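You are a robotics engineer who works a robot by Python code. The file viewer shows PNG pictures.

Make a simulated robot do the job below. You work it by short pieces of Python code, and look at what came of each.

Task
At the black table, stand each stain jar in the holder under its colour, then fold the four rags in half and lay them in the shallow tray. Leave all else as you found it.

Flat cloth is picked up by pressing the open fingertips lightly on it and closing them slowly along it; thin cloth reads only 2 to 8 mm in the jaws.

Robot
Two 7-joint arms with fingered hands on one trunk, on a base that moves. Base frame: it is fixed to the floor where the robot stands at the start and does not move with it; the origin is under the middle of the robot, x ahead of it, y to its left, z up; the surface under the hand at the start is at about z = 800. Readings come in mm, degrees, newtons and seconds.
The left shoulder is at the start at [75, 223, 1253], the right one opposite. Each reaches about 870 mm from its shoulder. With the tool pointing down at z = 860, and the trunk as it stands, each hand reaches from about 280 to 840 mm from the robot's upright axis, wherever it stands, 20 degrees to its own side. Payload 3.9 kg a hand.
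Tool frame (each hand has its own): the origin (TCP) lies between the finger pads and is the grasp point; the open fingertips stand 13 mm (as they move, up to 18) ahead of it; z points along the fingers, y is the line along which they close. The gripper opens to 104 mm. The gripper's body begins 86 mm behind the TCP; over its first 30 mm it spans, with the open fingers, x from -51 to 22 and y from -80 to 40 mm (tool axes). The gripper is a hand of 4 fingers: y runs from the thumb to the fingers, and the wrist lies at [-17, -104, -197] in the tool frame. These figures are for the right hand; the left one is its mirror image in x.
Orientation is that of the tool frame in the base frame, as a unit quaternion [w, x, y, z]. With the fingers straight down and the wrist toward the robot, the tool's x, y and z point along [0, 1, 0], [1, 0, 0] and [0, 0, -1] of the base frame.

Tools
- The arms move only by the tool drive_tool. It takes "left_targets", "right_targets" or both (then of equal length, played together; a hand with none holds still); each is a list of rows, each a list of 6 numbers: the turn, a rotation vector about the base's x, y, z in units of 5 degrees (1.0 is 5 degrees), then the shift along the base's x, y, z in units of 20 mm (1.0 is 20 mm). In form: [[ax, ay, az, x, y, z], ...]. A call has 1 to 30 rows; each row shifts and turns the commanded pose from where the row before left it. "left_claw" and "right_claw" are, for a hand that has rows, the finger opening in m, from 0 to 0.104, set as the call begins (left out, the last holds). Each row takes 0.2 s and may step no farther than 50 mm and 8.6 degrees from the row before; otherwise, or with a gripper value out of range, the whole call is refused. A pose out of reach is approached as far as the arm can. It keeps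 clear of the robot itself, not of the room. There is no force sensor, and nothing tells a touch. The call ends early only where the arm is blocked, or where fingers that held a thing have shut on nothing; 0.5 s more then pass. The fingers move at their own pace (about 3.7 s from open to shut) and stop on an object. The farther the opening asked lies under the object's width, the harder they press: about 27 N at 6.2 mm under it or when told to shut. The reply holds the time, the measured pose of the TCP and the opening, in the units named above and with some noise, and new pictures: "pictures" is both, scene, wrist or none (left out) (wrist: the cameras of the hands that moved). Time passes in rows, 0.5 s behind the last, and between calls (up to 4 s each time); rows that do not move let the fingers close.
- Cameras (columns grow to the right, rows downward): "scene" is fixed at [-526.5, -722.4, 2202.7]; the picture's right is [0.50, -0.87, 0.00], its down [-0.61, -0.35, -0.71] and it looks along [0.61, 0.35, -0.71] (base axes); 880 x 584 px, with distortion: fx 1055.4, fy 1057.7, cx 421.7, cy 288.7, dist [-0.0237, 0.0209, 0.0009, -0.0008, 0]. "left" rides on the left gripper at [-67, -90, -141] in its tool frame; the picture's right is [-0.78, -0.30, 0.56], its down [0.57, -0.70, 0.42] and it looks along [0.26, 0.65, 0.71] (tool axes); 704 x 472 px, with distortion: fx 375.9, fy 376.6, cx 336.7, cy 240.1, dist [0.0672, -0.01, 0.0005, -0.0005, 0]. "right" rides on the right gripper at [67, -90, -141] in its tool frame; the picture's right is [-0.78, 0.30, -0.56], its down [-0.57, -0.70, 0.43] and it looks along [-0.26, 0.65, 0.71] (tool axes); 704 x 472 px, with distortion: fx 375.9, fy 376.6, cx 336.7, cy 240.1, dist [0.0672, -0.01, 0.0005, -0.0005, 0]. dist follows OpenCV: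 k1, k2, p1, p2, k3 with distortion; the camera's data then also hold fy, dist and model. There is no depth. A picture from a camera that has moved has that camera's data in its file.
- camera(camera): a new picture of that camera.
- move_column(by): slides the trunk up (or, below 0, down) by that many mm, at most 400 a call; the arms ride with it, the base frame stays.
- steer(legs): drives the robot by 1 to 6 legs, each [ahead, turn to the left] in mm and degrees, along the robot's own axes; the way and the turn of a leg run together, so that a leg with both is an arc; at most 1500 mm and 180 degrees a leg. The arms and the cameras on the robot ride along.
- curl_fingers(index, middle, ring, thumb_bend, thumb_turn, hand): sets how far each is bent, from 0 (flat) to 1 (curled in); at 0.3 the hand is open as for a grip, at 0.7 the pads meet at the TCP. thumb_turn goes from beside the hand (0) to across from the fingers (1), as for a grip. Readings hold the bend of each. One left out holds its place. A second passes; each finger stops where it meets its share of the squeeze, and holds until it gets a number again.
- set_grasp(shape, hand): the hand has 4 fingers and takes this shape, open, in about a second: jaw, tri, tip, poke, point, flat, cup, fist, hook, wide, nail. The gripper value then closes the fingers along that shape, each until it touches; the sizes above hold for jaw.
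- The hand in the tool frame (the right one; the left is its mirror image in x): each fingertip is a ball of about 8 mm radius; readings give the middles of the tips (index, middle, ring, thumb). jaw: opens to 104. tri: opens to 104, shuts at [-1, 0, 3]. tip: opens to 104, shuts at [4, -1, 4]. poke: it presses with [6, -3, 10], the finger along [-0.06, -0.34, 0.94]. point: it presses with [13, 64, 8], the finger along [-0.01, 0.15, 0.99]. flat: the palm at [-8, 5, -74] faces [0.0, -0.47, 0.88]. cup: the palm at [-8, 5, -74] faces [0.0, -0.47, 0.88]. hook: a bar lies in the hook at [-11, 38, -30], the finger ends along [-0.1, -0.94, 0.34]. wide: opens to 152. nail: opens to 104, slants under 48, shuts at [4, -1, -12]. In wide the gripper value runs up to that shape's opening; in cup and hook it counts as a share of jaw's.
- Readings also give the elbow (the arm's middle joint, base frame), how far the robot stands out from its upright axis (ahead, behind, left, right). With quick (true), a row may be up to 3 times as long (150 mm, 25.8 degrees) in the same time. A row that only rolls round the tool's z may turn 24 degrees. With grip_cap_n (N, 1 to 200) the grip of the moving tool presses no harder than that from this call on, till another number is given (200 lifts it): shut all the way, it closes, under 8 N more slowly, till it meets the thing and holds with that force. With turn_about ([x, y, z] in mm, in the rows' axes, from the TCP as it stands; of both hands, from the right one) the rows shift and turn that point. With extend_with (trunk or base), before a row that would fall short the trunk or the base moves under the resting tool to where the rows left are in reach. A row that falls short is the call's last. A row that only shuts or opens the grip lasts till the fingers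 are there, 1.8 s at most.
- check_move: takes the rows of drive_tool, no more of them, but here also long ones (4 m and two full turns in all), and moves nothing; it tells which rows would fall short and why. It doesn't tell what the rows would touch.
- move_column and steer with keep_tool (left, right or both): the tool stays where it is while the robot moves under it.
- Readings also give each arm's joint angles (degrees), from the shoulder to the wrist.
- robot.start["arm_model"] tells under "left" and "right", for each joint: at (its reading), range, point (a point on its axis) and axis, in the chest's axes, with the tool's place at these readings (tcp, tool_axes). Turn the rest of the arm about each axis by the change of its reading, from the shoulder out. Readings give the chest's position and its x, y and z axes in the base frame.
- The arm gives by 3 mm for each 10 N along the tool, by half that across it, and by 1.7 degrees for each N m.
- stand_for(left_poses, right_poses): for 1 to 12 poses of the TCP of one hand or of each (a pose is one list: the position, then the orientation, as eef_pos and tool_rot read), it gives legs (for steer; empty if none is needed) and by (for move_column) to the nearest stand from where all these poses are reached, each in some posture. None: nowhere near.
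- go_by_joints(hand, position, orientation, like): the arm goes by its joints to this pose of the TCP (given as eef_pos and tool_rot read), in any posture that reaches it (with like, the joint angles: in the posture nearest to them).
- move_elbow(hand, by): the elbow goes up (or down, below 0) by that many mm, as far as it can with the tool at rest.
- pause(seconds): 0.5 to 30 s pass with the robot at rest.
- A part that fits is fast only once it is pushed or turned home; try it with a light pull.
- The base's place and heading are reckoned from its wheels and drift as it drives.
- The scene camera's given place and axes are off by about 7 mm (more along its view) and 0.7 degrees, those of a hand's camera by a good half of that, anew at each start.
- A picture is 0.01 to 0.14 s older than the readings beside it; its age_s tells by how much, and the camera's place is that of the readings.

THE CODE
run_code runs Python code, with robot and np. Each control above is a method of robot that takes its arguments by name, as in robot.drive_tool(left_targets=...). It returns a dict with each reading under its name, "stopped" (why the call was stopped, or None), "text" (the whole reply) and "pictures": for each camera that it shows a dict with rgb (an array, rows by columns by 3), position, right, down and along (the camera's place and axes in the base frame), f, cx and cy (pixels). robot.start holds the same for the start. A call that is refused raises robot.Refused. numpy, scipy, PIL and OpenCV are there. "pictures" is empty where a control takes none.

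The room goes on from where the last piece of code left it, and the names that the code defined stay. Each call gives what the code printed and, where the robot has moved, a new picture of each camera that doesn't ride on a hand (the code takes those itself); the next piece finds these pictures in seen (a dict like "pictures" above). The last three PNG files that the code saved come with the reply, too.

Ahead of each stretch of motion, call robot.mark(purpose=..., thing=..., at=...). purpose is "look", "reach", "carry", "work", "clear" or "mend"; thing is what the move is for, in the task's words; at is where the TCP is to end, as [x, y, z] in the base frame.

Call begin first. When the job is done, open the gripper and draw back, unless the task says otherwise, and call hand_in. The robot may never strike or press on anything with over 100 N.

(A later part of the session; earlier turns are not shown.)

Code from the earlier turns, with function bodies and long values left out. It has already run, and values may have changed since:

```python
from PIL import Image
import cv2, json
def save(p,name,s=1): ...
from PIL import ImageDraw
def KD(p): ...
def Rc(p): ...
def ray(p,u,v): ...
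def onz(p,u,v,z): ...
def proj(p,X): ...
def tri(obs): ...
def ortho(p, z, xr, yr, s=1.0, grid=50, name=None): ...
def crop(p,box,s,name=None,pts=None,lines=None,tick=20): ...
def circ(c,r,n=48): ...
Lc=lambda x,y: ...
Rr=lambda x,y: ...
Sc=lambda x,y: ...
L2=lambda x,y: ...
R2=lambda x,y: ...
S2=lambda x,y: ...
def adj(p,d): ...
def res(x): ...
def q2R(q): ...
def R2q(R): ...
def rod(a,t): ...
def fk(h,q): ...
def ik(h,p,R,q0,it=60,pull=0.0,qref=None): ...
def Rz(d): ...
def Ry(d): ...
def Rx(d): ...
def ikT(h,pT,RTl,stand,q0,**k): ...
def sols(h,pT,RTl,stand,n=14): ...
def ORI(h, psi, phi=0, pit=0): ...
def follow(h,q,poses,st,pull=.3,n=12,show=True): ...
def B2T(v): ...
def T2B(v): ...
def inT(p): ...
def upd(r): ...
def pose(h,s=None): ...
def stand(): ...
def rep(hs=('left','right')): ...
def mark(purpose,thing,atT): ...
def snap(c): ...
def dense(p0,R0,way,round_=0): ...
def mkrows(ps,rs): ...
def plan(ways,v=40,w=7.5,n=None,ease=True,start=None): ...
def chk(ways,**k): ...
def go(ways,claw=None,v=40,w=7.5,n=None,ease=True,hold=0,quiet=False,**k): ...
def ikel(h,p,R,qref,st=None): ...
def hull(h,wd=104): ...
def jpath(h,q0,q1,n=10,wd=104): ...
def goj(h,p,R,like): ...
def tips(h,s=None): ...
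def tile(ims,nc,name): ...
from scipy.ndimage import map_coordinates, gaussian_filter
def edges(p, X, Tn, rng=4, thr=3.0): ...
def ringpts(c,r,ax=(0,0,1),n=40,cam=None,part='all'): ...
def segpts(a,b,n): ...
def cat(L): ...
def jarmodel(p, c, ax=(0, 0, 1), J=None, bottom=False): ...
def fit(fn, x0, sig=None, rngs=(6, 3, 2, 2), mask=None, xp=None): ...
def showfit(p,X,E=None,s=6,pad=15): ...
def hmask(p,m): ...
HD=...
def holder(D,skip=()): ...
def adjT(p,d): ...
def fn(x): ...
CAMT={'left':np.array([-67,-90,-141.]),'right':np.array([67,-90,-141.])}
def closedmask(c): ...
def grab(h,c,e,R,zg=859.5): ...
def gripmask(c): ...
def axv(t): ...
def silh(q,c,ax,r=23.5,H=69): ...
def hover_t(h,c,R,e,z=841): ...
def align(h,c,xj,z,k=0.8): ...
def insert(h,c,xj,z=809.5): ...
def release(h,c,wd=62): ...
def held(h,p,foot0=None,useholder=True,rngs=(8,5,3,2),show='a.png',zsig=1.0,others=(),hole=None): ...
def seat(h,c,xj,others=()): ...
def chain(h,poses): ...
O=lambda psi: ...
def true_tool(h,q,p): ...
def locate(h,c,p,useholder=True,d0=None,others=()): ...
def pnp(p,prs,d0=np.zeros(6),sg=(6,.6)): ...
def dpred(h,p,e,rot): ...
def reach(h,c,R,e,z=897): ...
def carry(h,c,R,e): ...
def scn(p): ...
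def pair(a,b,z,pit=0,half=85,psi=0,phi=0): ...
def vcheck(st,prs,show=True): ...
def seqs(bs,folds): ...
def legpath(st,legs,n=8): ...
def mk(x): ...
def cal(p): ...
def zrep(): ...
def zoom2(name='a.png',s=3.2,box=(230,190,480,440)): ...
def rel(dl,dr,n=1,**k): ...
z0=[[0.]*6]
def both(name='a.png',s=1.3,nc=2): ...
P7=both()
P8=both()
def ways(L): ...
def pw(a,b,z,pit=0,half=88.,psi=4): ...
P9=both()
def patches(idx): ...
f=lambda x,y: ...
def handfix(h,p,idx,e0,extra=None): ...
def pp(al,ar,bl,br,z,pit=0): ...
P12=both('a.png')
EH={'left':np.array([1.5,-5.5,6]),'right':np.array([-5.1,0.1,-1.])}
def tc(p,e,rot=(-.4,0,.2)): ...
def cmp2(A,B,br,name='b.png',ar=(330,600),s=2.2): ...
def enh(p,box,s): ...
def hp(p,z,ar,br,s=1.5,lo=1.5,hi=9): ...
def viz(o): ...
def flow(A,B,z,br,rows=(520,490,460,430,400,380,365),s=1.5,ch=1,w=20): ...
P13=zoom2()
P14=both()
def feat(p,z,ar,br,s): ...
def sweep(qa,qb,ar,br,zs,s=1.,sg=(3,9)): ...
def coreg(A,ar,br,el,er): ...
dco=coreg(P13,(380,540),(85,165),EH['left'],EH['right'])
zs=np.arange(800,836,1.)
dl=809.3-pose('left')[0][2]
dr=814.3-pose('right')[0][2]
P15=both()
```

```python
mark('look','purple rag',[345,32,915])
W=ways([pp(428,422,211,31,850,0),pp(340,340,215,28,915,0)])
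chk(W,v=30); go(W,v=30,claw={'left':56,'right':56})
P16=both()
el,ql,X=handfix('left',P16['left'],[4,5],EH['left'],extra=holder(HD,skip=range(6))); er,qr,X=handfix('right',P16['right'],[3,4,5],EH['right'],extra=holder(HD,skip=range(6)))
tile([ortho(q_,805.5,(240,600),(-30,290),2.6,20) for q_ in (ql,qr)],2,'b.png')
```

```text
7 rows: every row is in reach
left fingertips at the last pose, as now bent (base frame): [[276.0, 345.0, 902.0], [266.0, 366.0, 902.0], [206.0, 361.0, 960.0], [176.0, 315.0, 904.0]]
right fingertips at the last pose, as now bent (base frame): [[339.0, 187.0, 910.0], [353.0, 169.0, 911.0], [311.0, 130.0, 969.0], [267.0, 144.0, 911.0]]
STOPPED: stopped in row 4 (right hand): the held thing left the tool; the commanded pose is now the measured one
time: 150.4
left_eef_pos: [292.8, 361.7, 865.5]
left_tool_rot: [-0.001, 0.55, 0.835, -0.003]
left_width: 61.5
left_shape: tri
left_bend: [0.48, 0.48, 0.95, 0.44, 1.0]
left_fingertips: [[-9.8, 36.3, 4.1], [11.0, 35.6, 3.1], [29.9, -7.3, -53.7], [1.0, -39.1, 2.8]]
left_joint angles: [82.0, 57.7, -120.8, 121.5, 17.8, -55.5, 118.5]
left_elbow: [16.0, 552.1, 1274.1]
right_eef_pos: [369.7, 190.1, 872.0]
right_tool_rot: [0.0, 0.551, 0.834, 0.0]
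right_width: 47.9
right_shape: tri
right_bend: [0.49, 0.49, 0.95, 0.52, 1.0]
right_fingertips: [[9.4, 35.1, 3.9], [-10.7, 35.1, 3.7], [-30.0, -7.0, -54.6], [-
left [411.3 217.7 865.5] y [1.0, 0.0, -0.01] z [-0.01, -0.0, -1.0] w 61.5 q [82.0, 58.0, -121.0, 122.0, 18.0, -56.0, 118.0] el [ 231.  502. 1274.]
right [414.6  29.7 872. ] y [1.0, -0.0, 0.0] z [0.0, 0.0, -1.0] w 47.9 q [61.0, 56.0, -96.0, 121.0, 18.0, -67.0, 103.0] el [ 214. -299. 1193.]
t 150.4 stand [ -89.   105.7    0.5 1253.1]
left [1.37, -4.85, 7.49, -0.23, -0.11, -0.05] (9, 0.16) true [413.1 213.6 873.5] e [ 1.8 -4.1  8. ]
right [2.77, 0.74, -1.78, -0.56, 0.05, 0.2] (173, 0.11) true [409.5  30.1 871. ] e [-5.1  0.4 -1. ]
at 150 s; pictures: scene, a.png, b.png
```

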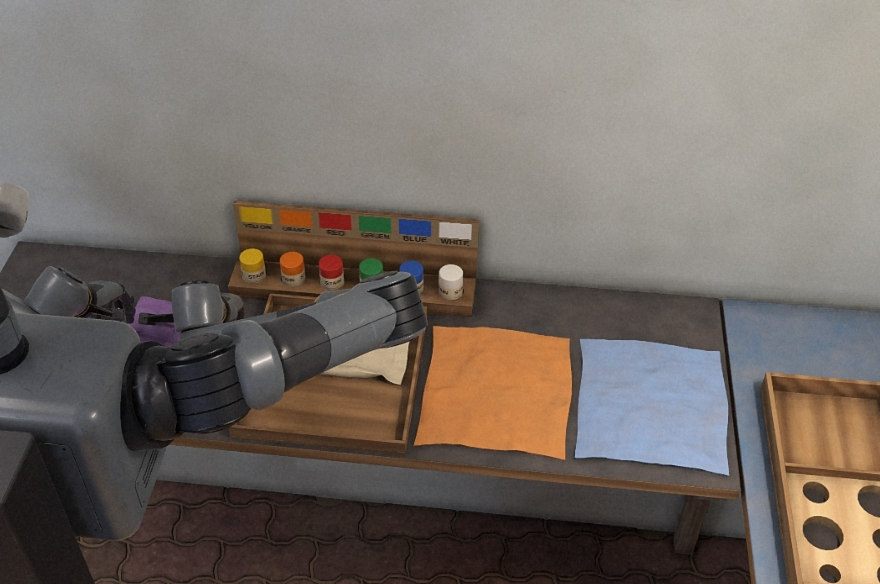

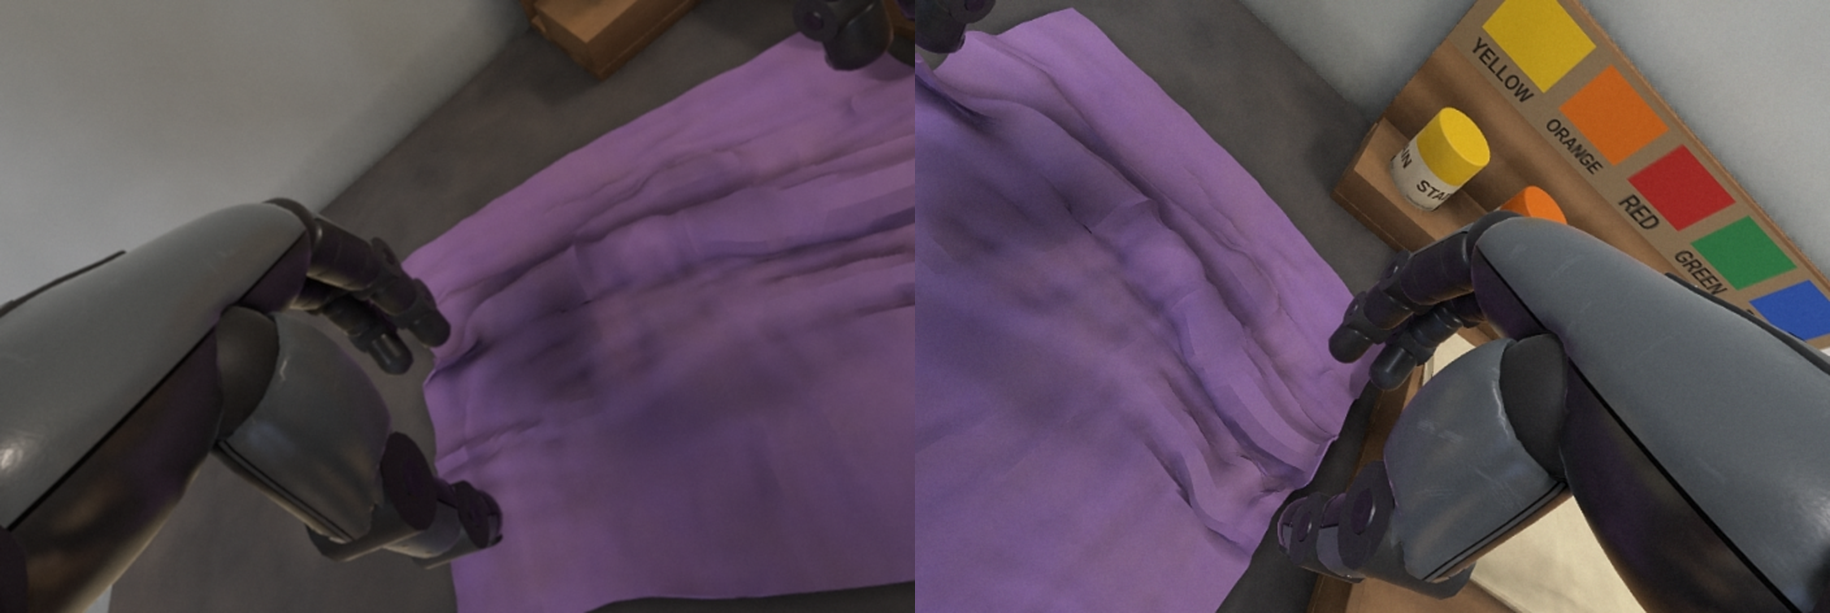

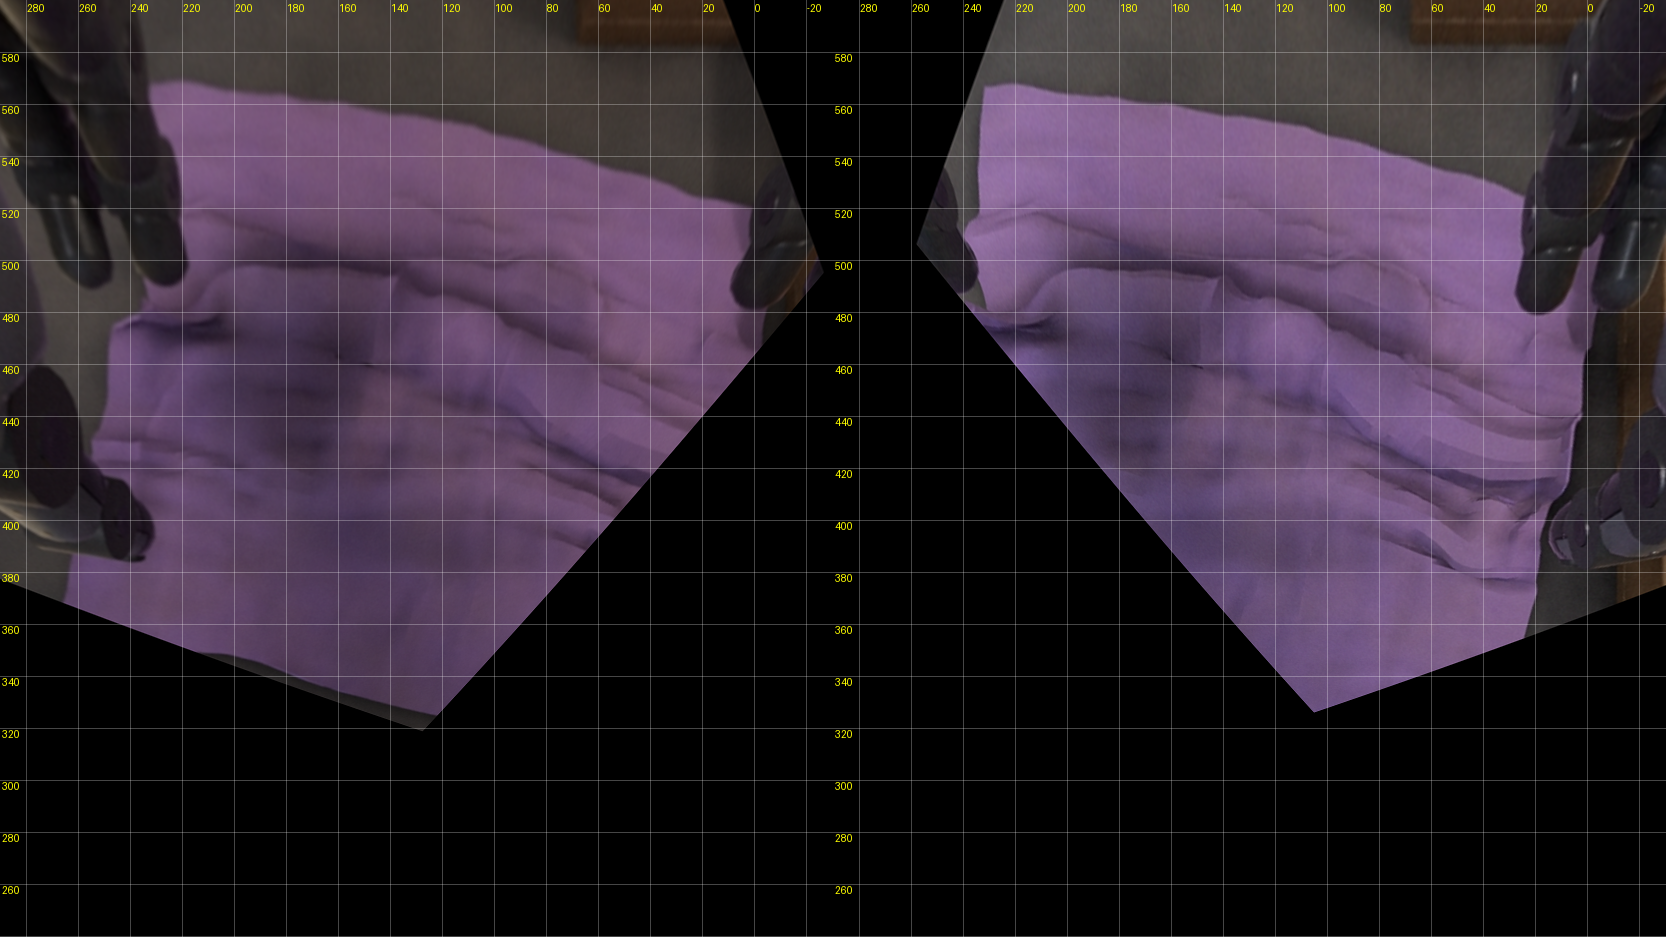

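```python
def chroma(p,ar,br,s,z=806.5):
    im=np.array(ortho(p,z,ar,br,s,0)).astype(float); 
    m=((im[...,2]-im[...,1])/(im.sum(2)+1)>.055)&(im.sum(2)>110); m=cv2.erode(m.astype(np.uint8),np.ones((5,5),np.uint8))*1.
    ch=np.log(im+5); c=ch[...,0]-ch[...,2]
    g=lambda sg:gaussian_filter(c*m,sg)/(gaussian_filter(m,sg)+1e-6)
    return (g(1.5*s)-g(12*s))*m,m
ar,br,s=(280,580),(-20,280),2.6
def mosaic(qs):
    L=[chroma(q_,ar,br,s) for q_ in qs]; return sum(a for a,m in L)/(sum(m for a,m in L)+1e-6)
E12={'left':np.array([1.5,-5.5,6]),'right':np.array([-5.1,.1,-1])}
ref=mosaic([tc(P12[h],E12[h]) for h in P12]); cur=mosaic([ql,qr])
def gridim(o):
    im=Image.fromarray(np.clip(128+o*5000,0,255).astype(np.uint8)).convert('RGB'); d=ImageDraw.Draw(im,'RGBA')
    for a in range(280,580,20): y=(ar[1]-a)*s; d.line([(0,y),(im.width,y)],fill=(255,255,0,60)); d.text((2,y),str(a),fill=(255,255,0))
    for b in range(0,280,20): x=(br[1]-b)*s; d.line([(x,0),(x,im.height)],fill=(255,255,0,60)); d.text((x,2),str(b),fill=(255,255,0))
    return im
tile([gridim(ref),gridim(cur)],2,'a.png')
```

```text
at 150 s; pictures: a.png
```

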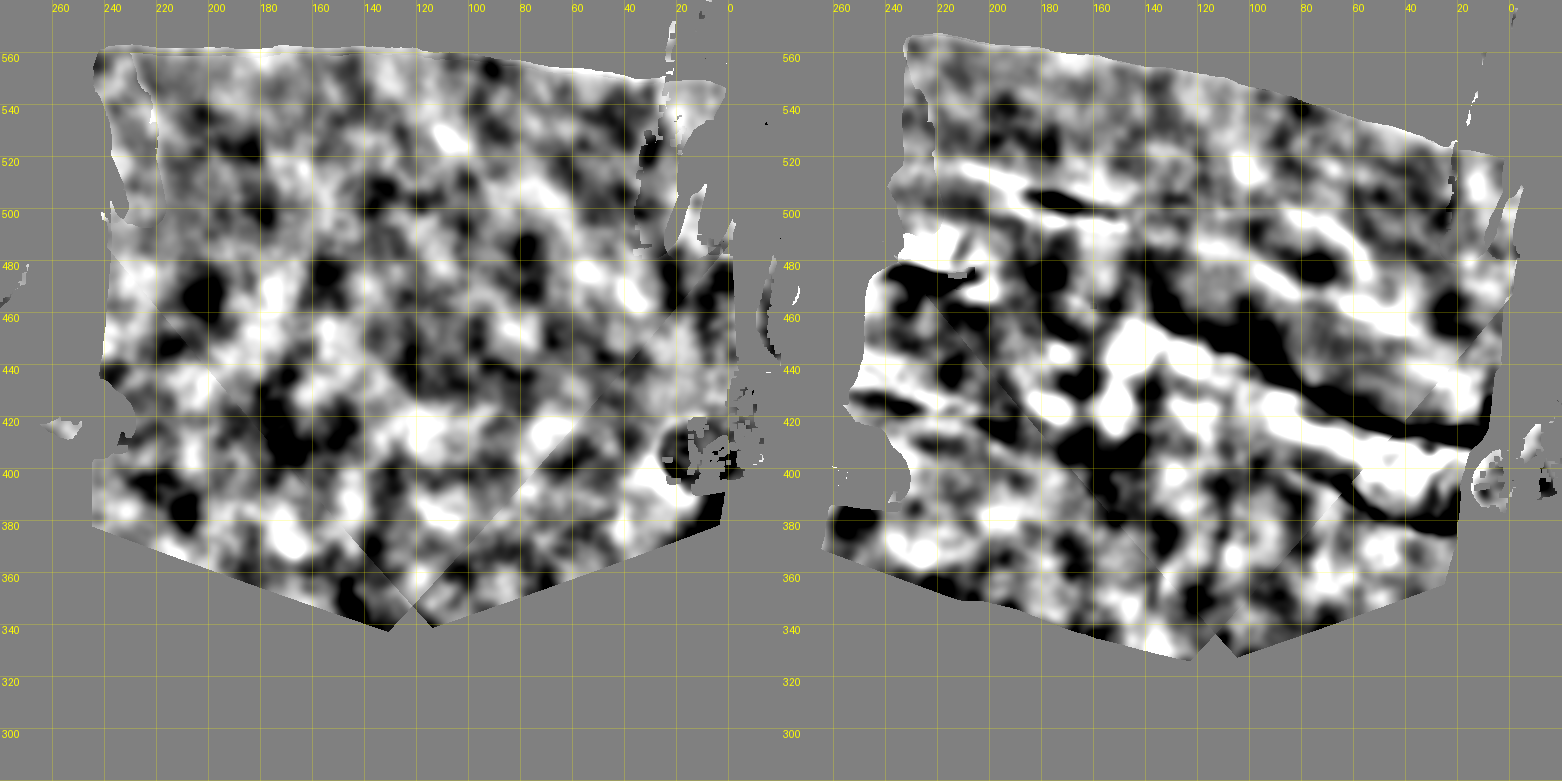

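```python
tile([ortho(cal(P7['left']),799.5,(280,560),(240,540),2.6,20),ortho(cal(P7['right']),804.5,(280,560),(240,540),2.6,20)],2,'a.png')
print([pose(h,P7[h]['S'])[0] for h in P7])
tile([enh(P9['left'],(340,330,520,472),5),enh(P9['right'],(130,330,310,472),5),enh(P8['left'],(340,300,520,442),5),enh(P8['right'],(130,310,310,452),5)],2,'b.png')
```

```text
[array([416.8, 481. , 858. ]), array([421.3, 302.2, 863.2])]
at 150 s; pictures: a.png, b.png
```

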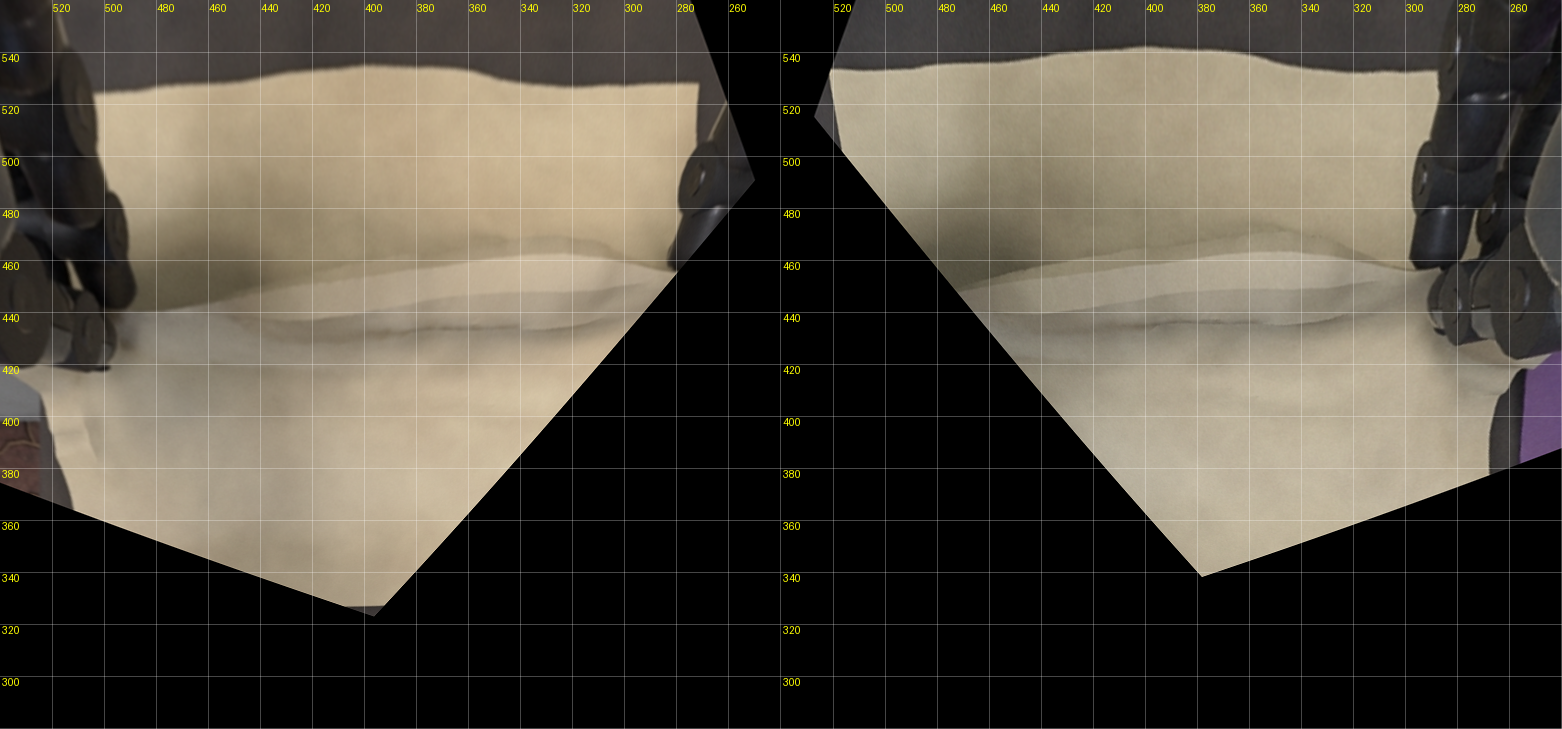

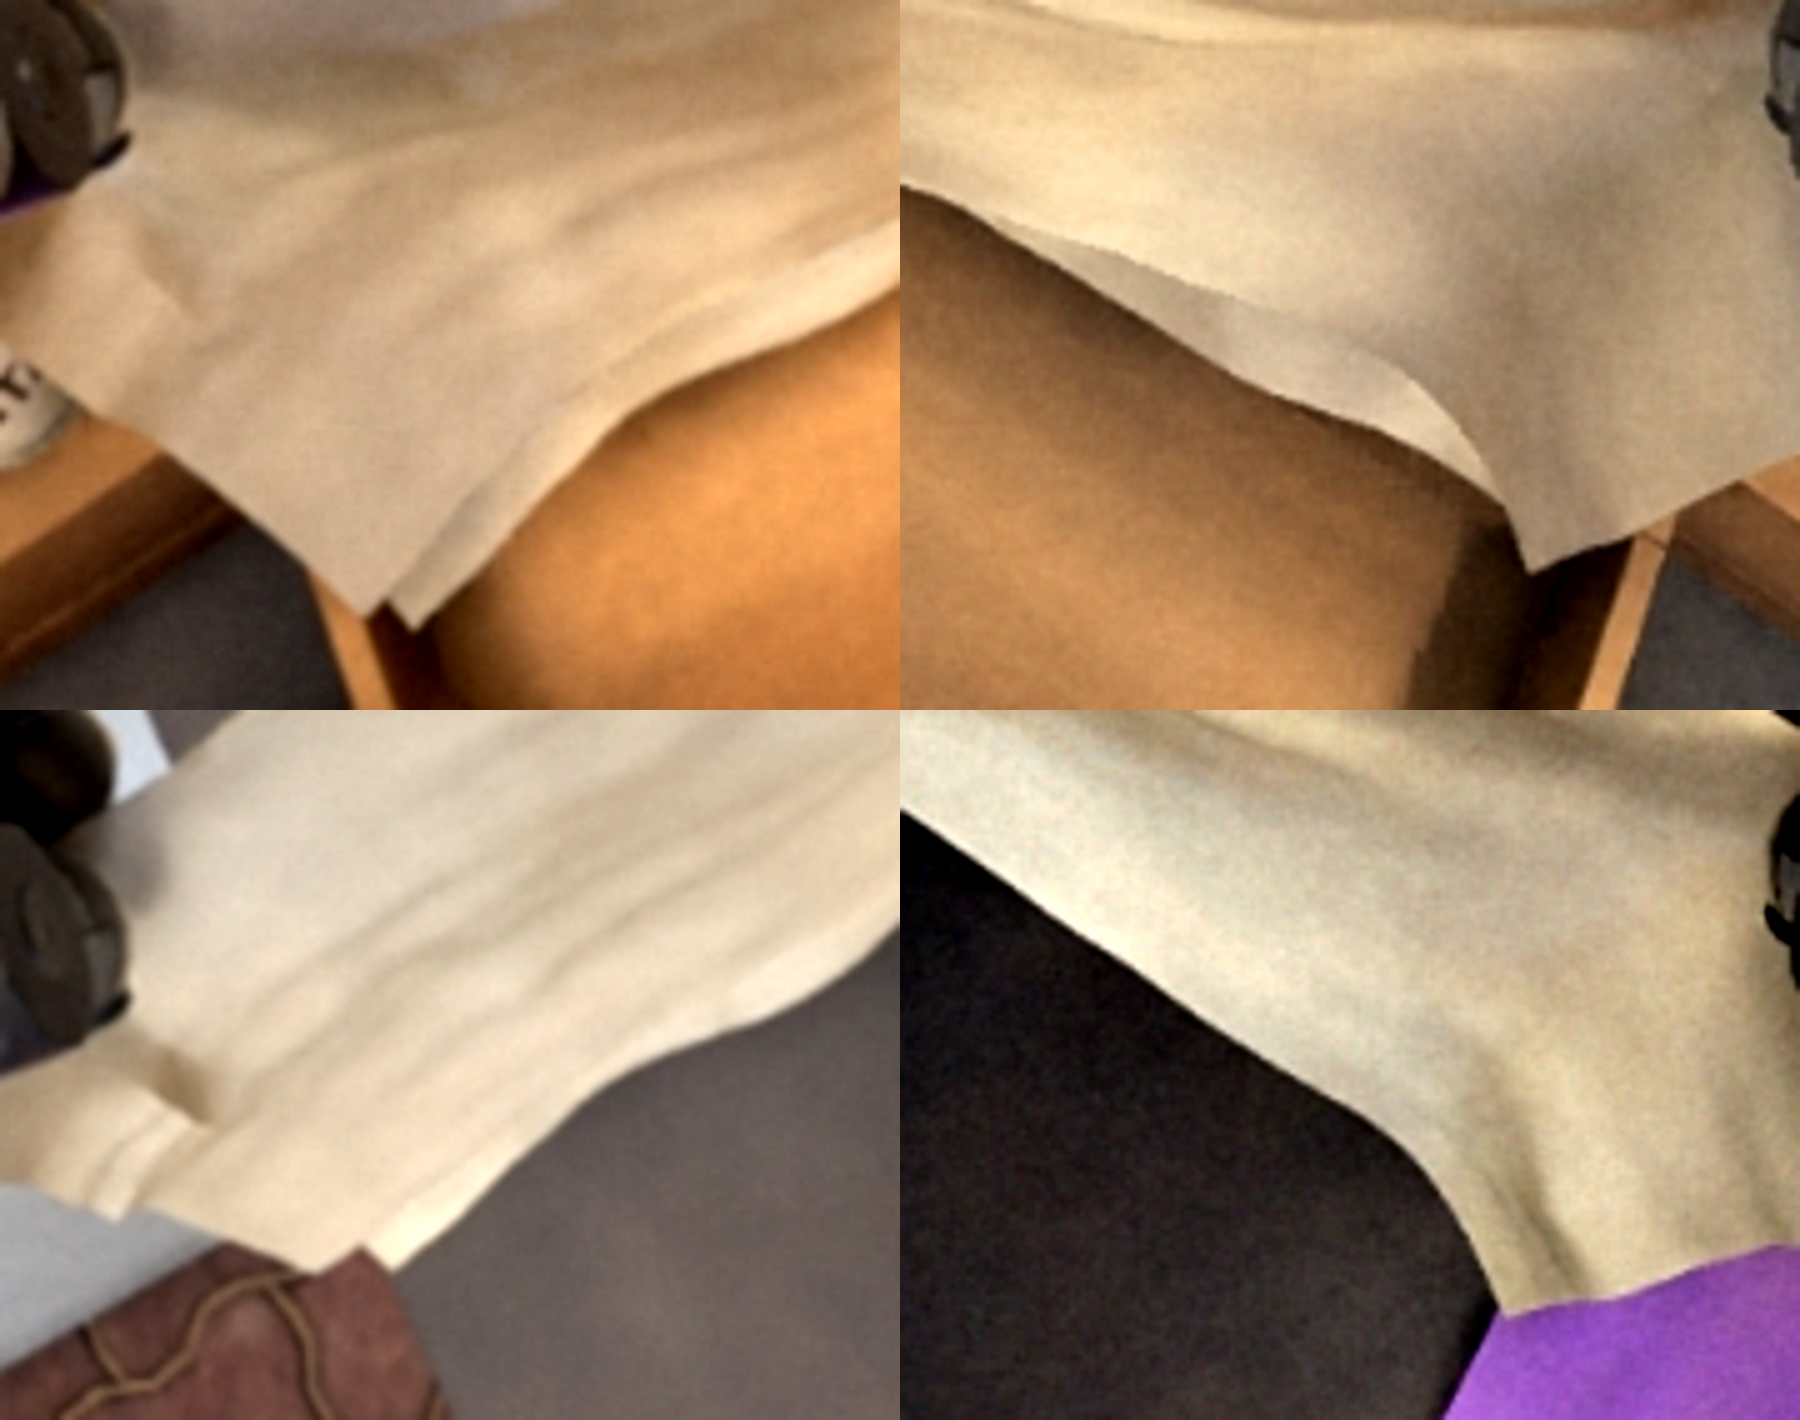

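```python
EH={'left':np.array([1.5,-5.,6]),'right':np.array([-5.1,0.3,-1.])}
RLp,RRp=ORI('left',16),ORI('right',-10)
tl=np.array([483,196,0.])-EH['left']; tl[2]=809.8; tr_=np.array([424,36,0.])-EH['right']; tr_[2]=815.2
W={'left':[(tl+[-3,1,32],RLp),(tl+[0,0,14],RLp),(tl,RLp)],'right':[(tr_+[-1,0,32],RRp),(tr_+[0,0,14],RRp),(tr_,RRp)]}
tr=chk(W,v=12,w=3)
print(min(np.linalg.norm(a+Ra.as_matrix()@CAMT['left']-b-Rb.as_matrix()@CAMT['right']) for a,Ra,b,Rb in zip(*tr['left'],*tr['right'])))
W1={h:W[h][:1] for h in W}
mark('mend','purple rag',tr_); go(W1,v=14,w=3,claw={'left':32,'right':34})
P17=both()
def foot(h,q,t,R,wd):
    y=wd/2+8; s=1 if h=='right' else -1
    return [t+EH[h]+R@np.array([s*x,yy,0])-[0,0,t[2]+EH[h][2]-806] for x,yy in [(9,y),(-11,y),(0,-y),(0,0)]]
tile([crop(tc(P17['left'],EH['left']),(250,170,520,420),3.4,pts=foot('left',None,tl,RLp,32)),crop(tc(P17['right'],EH['right']),(146,185,416,435),3.4,pts=foot('right',None,tr_,RRp,34))],2,'b.png')
```

```text
11 rows: every row is in reach
left fingertips at the last pose, as now bent (base frame): [[402.0, 369.0, 805.0], [399.0, 389.0, 805.0], [354.0, 403.0, 863.0], [326.0, 369.0, 806.0]]
right fingertips at the last pose, as now bent (base frame): [[413.0, 219.0, 811.0], [419.0, 199.0, 811.0], [381.0, 170.0, 869.0], [346.0, 193.0, 812.0]]
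46.37433087067494
left [479.2 201.9 841.1] y [0.96, -0.27, 0.0] z [0.0, -0.0, -1.0] w 32.2 q [82.0, 52.0, -121.0, 104.0, 17.0, -35.0, 107.0] el [ 248.  477. 1263.]
right [428.5  35.6 846.6] y [0.98, -0.18, 0.0] z [0.0, 0.01, -1.0] w 31.1 q [58.0, 49.0, -95.0, 114.0, 19.0, -73.0, 110.0] el [ 224. -275. 1167.]
t 152.4 stand [ -87.7  105.7    0.5 1252.6]
at 152 s; pictures: scene, a.png, b.png
```

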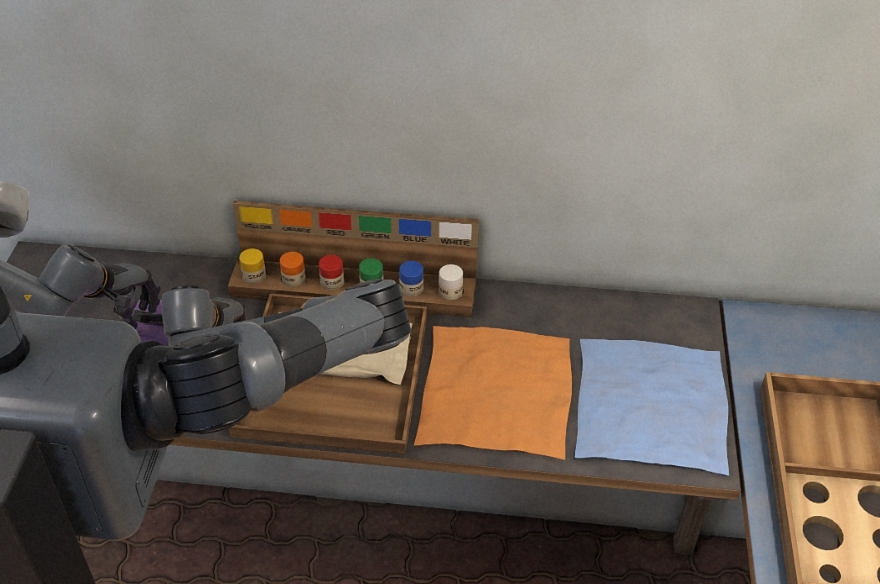

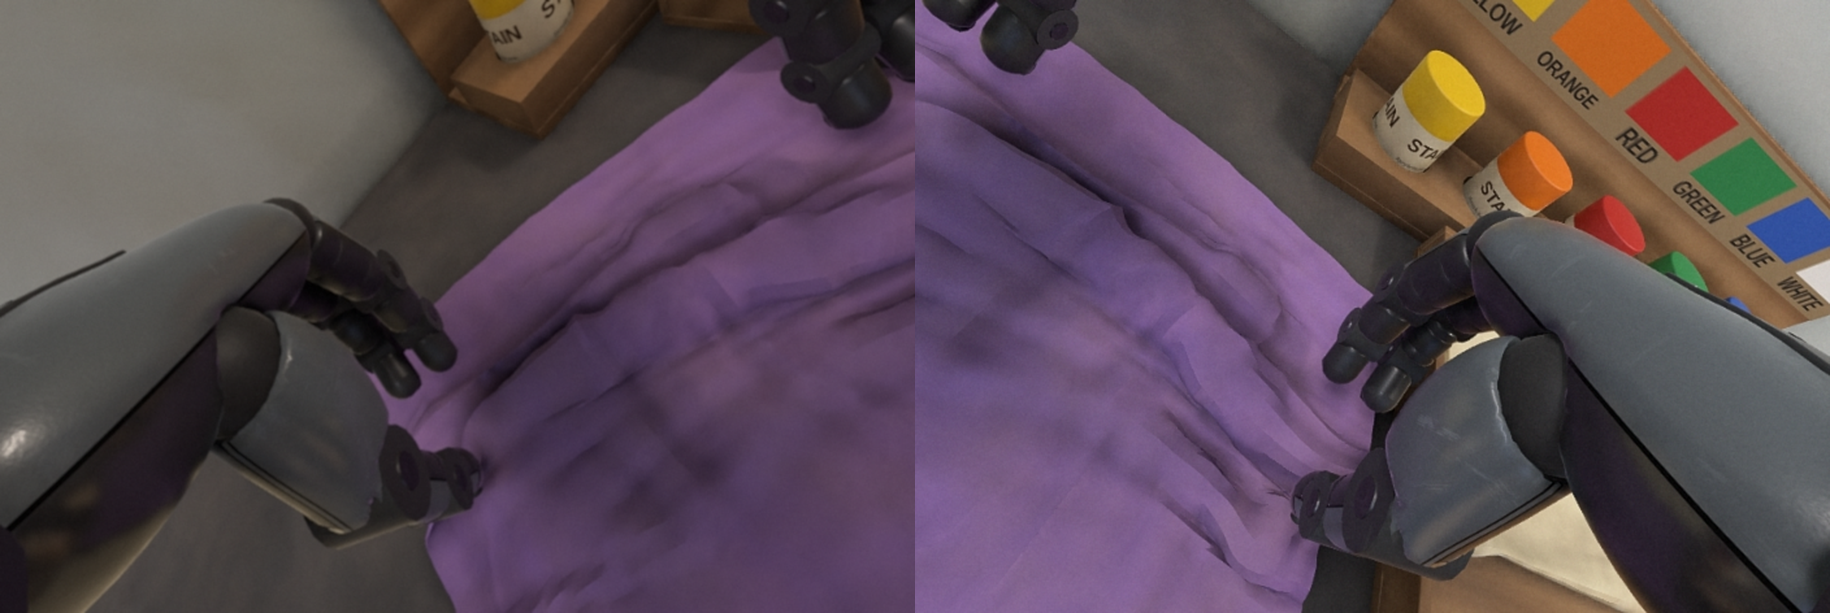

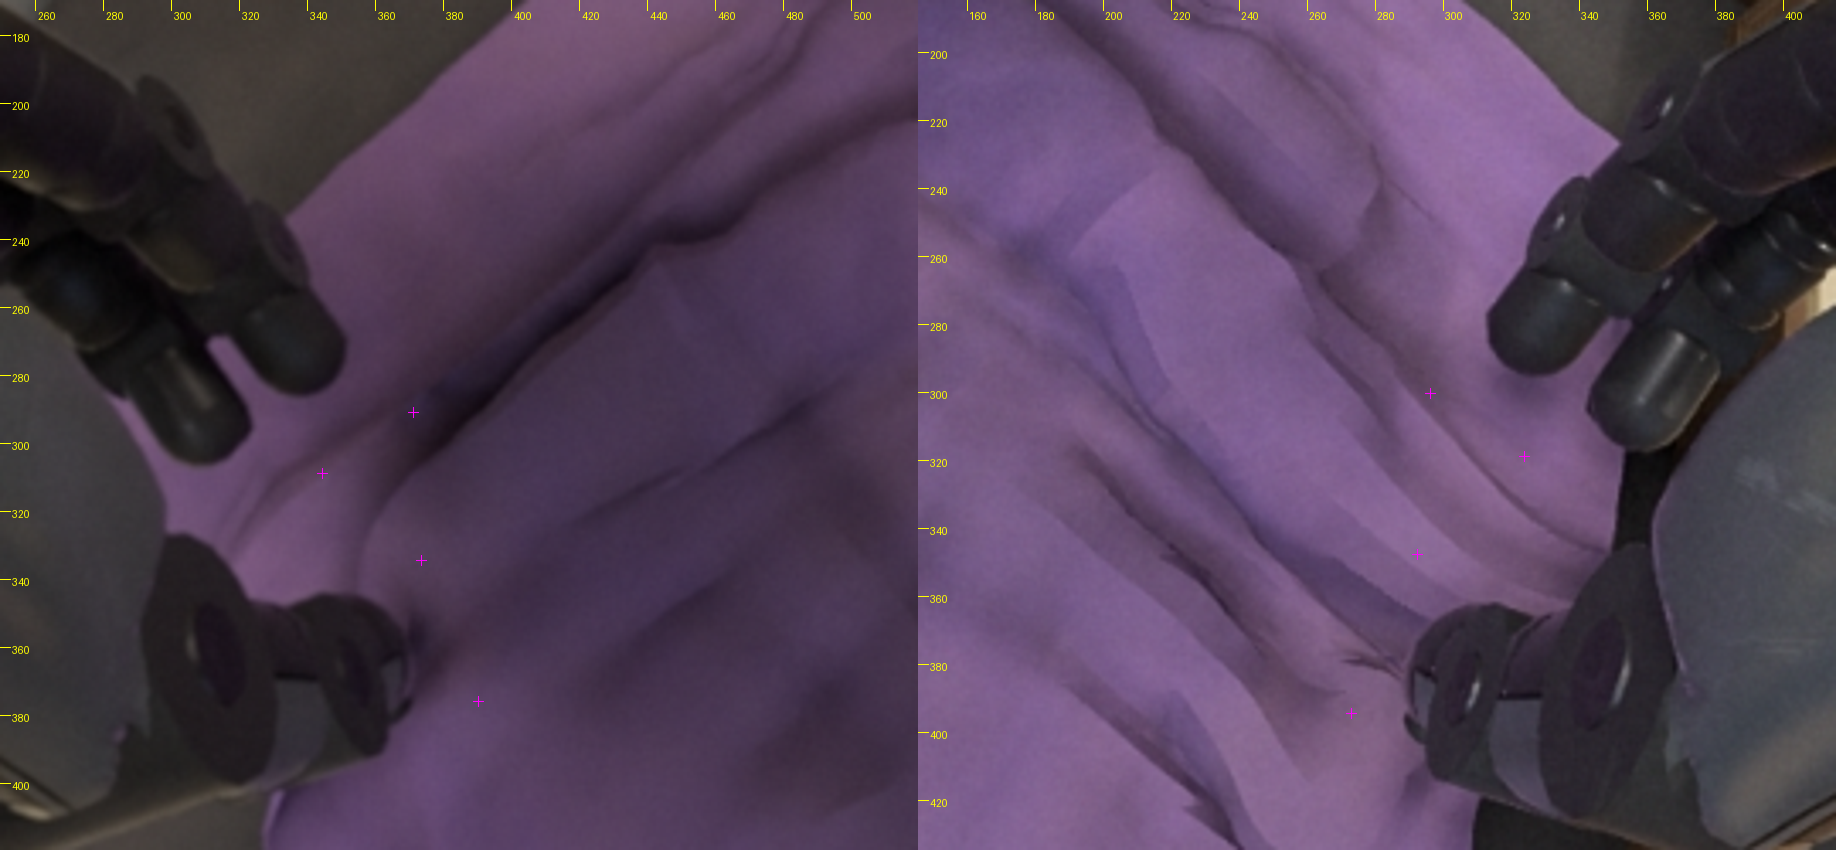

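```python
import inspect
print(tl, tr_, EH)
print(pose('left'), pose('right'))
```

```text
[481.5 201.  809.8] [429.1  35.7 815.2] {'left': array([ 1.5, -5. ,  6. ]), 'right': array([-5.1,  0.3, -1. ])}
(array([479.2, 201.9, 841.1]), array([[ 0.3,  1. ,  0. ],
       [ 1. , -0.3, -0. ],
       [-0. ,  0. , -1. ]])) (array([428.5,  35.6, 846.6]), array([[ 0.2,  1. ,  0. ],
       [ 1. , -0.2,  0. ],
       [ 0. ,  0. , -1. ]]))
at 152 s; pictures: none, as the robot has not moved
```

```python
P=both('a.png')
s=snap('scene'); save(s,'b.png') if False else Image.fromarray(s['rgb']).resize((1320,876),Image.LANCZOS).save('b.png')
ortho(scn(s),805,(230,700),(-400,540),1.3,50,'c.png')
zrep()
```

```text
left [479.2 201.9 841.1] 32.2 [[-8.6, 24.4, 4.1], [11.2, 23.4, 3.8], [0.5, -23.9, 1.3]] [ -0.1  -0.1 -15.9]
right [428.5  35.6 846.6] 31.1 [[8.8, 25.1, 4.2], [-10.8, 24.5, 4.6], [0.0, -25.2, 2.8]] [  0.3  -0.1 -10.1]
at 152 s; pictures: a.png, b.png, c.png
```

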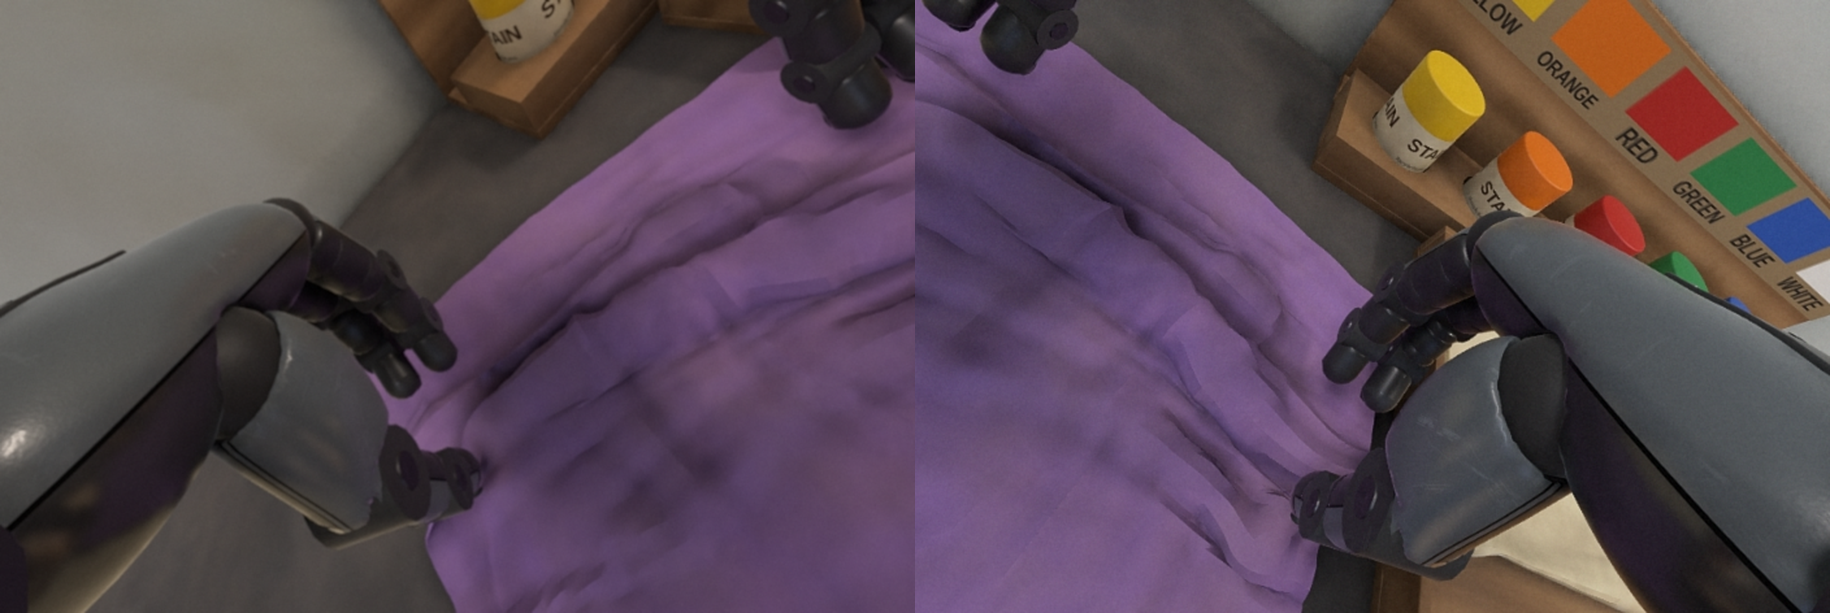

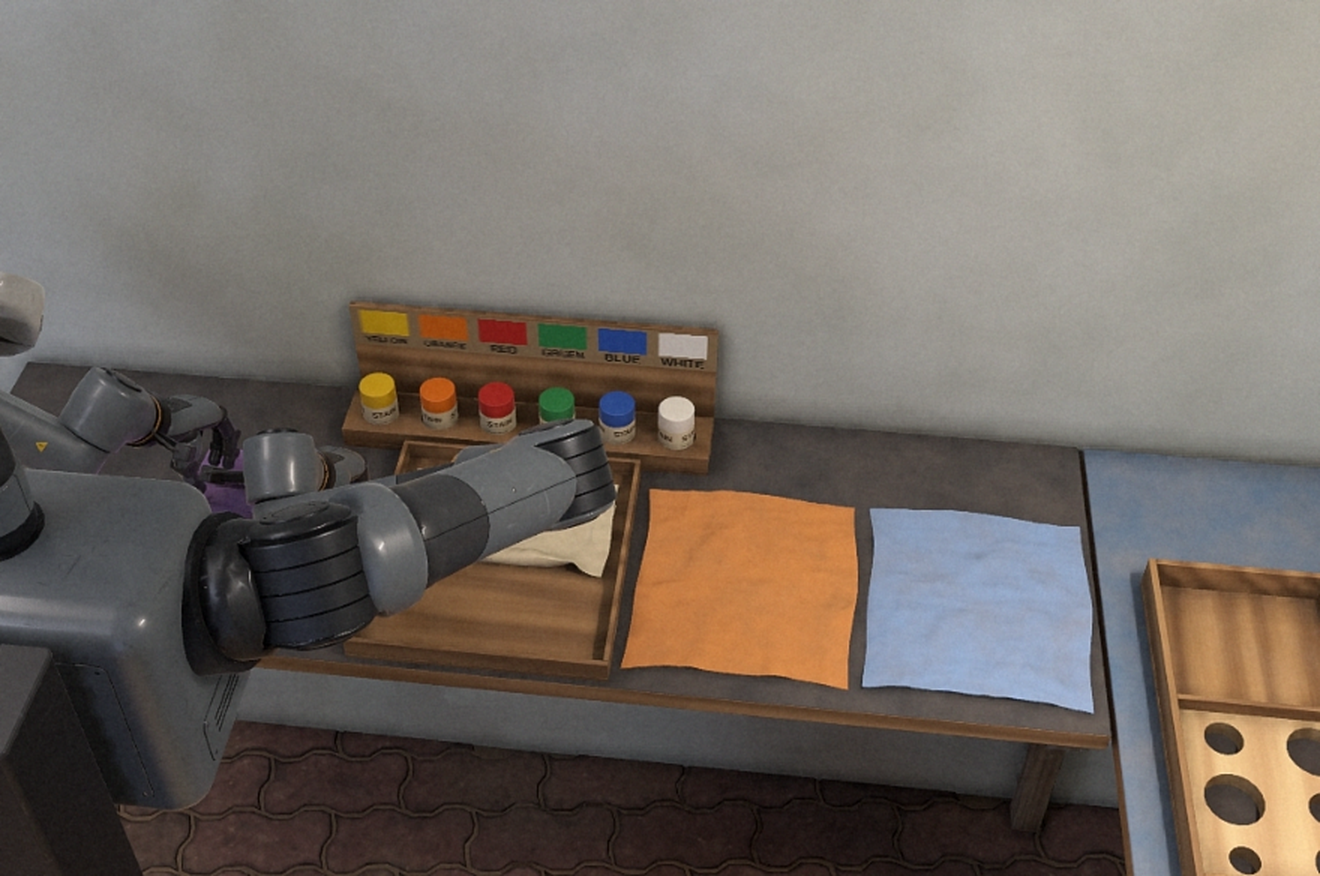

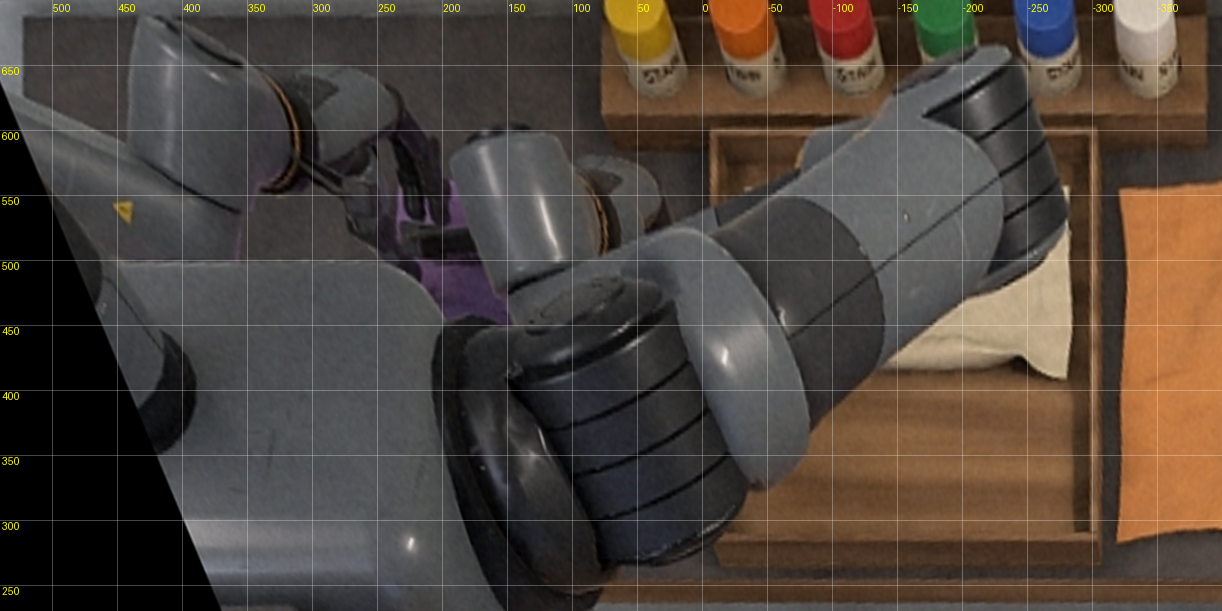

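```python
mark('reach','purple rag',tr_)
go({'left':[(tl,RLp)],'right':[(tr_,RRp)]},v=9)
zrep(); P=zoom2('a.png')
```

```text
left [481.9 200.4 809.5] y [0.96, -0.28, -0.0] z [-0.0, 0.0, -1.0] w 31.9 q [77.0, 48.0, -120.0, 98.0, 14.0, -34.0, 107.0] el [ 250.  471. 1236.]
right [429.6  36.  816.4] y [0.98, -0.18, 0.0] z [0.0, -0.01, -1.0] w 31.5 q [57.0, 46.0, -97.0, 109.0, 17.0, -71.0, 111.0] el [ 224. -265. 1153.]
t 153.9 stand [ -87.7  105.7    0.5 1253.1]
left [481.9 200.4 809.5] 31.9 [[-8.6, 24.4, 4.1], [11.2, 23.4, 3.8], [0.5, -23.9, 1.3]] [  0.    0.2 -16. ]
right [429.6  36.  816.4] 31.5 [[8.8, 25.1, 4.2], [-10.8, 24.5, 4.6], [-0.7, -25.8, 3.0]] [ -0.4  -0.1 -10.1]
at 154 s; pictures: scene, a.png
```

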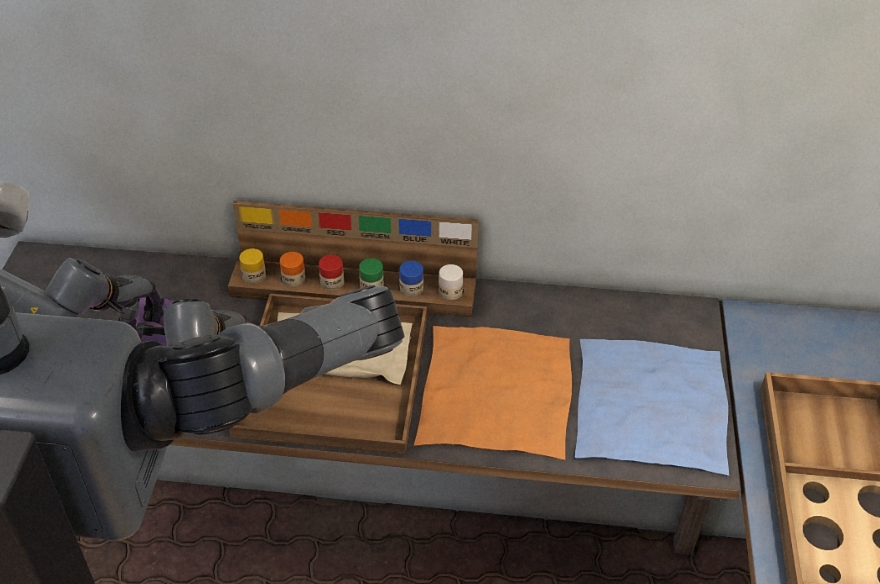

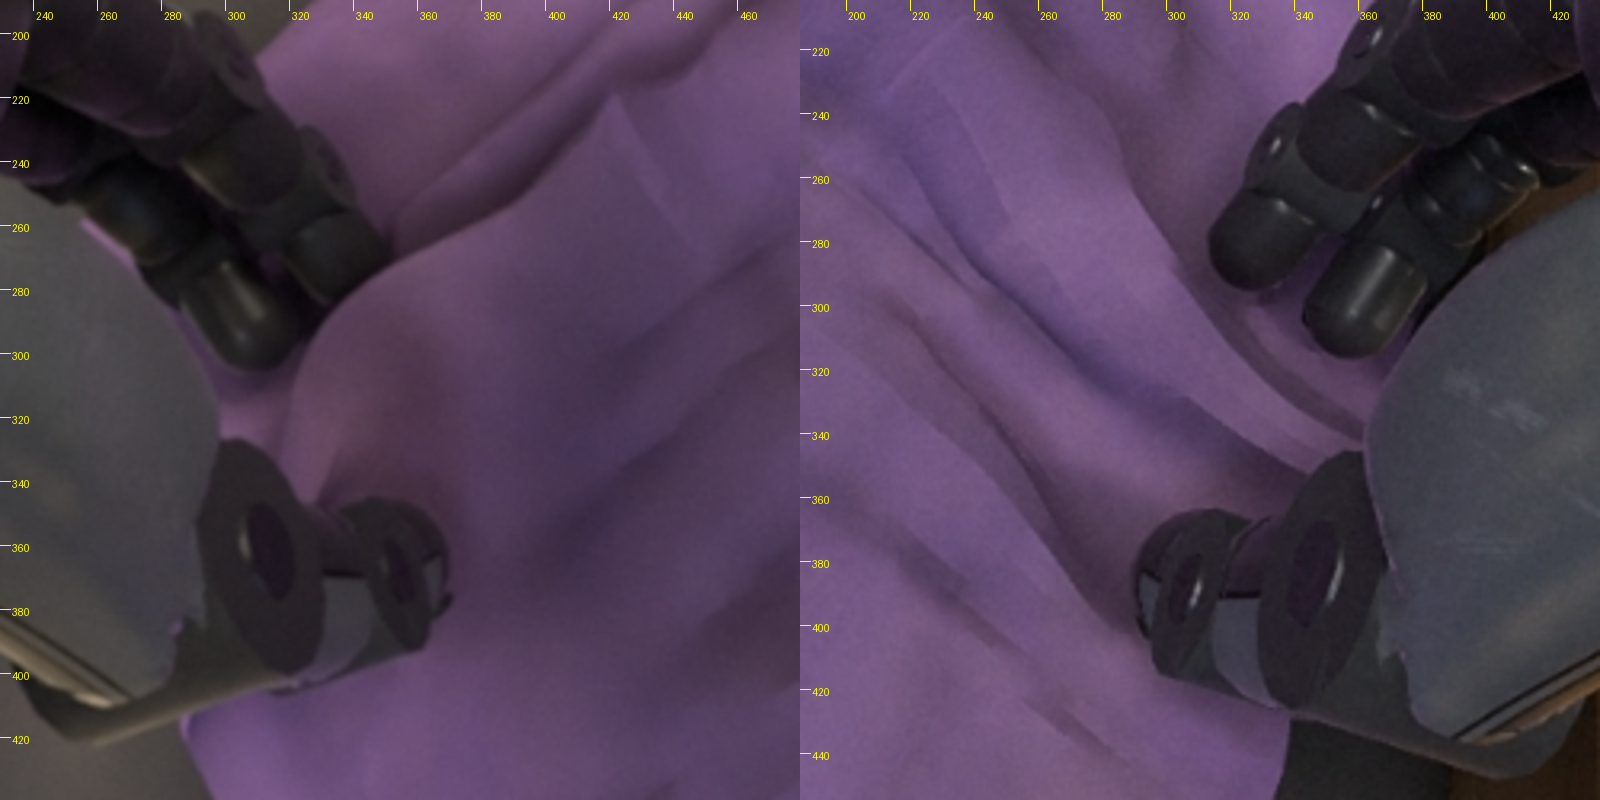

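```python
mark('work','pinch the purple rag at its middle line',tr_)
print(z0)
dl=[[0,0,0,0,0,-1.5/20]]+[[0.]*6]*7
r=upd(robot.drive_tool(left_targets=dl,right_targets=[[0.]*6]*8,left_claw=0,right_claw=0,grip_cap_n=15))
print(r['stopped']); zrep(); P=zoom2('a.png')
```

```text
[[0.0, 0.0, 0.0, 0.0, 0.0, 0.0]]
None
left [482.  200.6 809.8] 0.0 [[-7.2, 6.4, 4.9], [11.1, 4.3, 3.6], [-0.3, -9.6, 4.7]] [  0.2  -0.  -15.9]
right [429.   35.3 817.4] 0.0 [[7.0, 7.1, 3.7], [-11.0, 5.6, 5.0], [0.2, -8.1, 3.7]] [-0.4  0.2 -9.6]
at 156 s; pictures: scene, a.png
```

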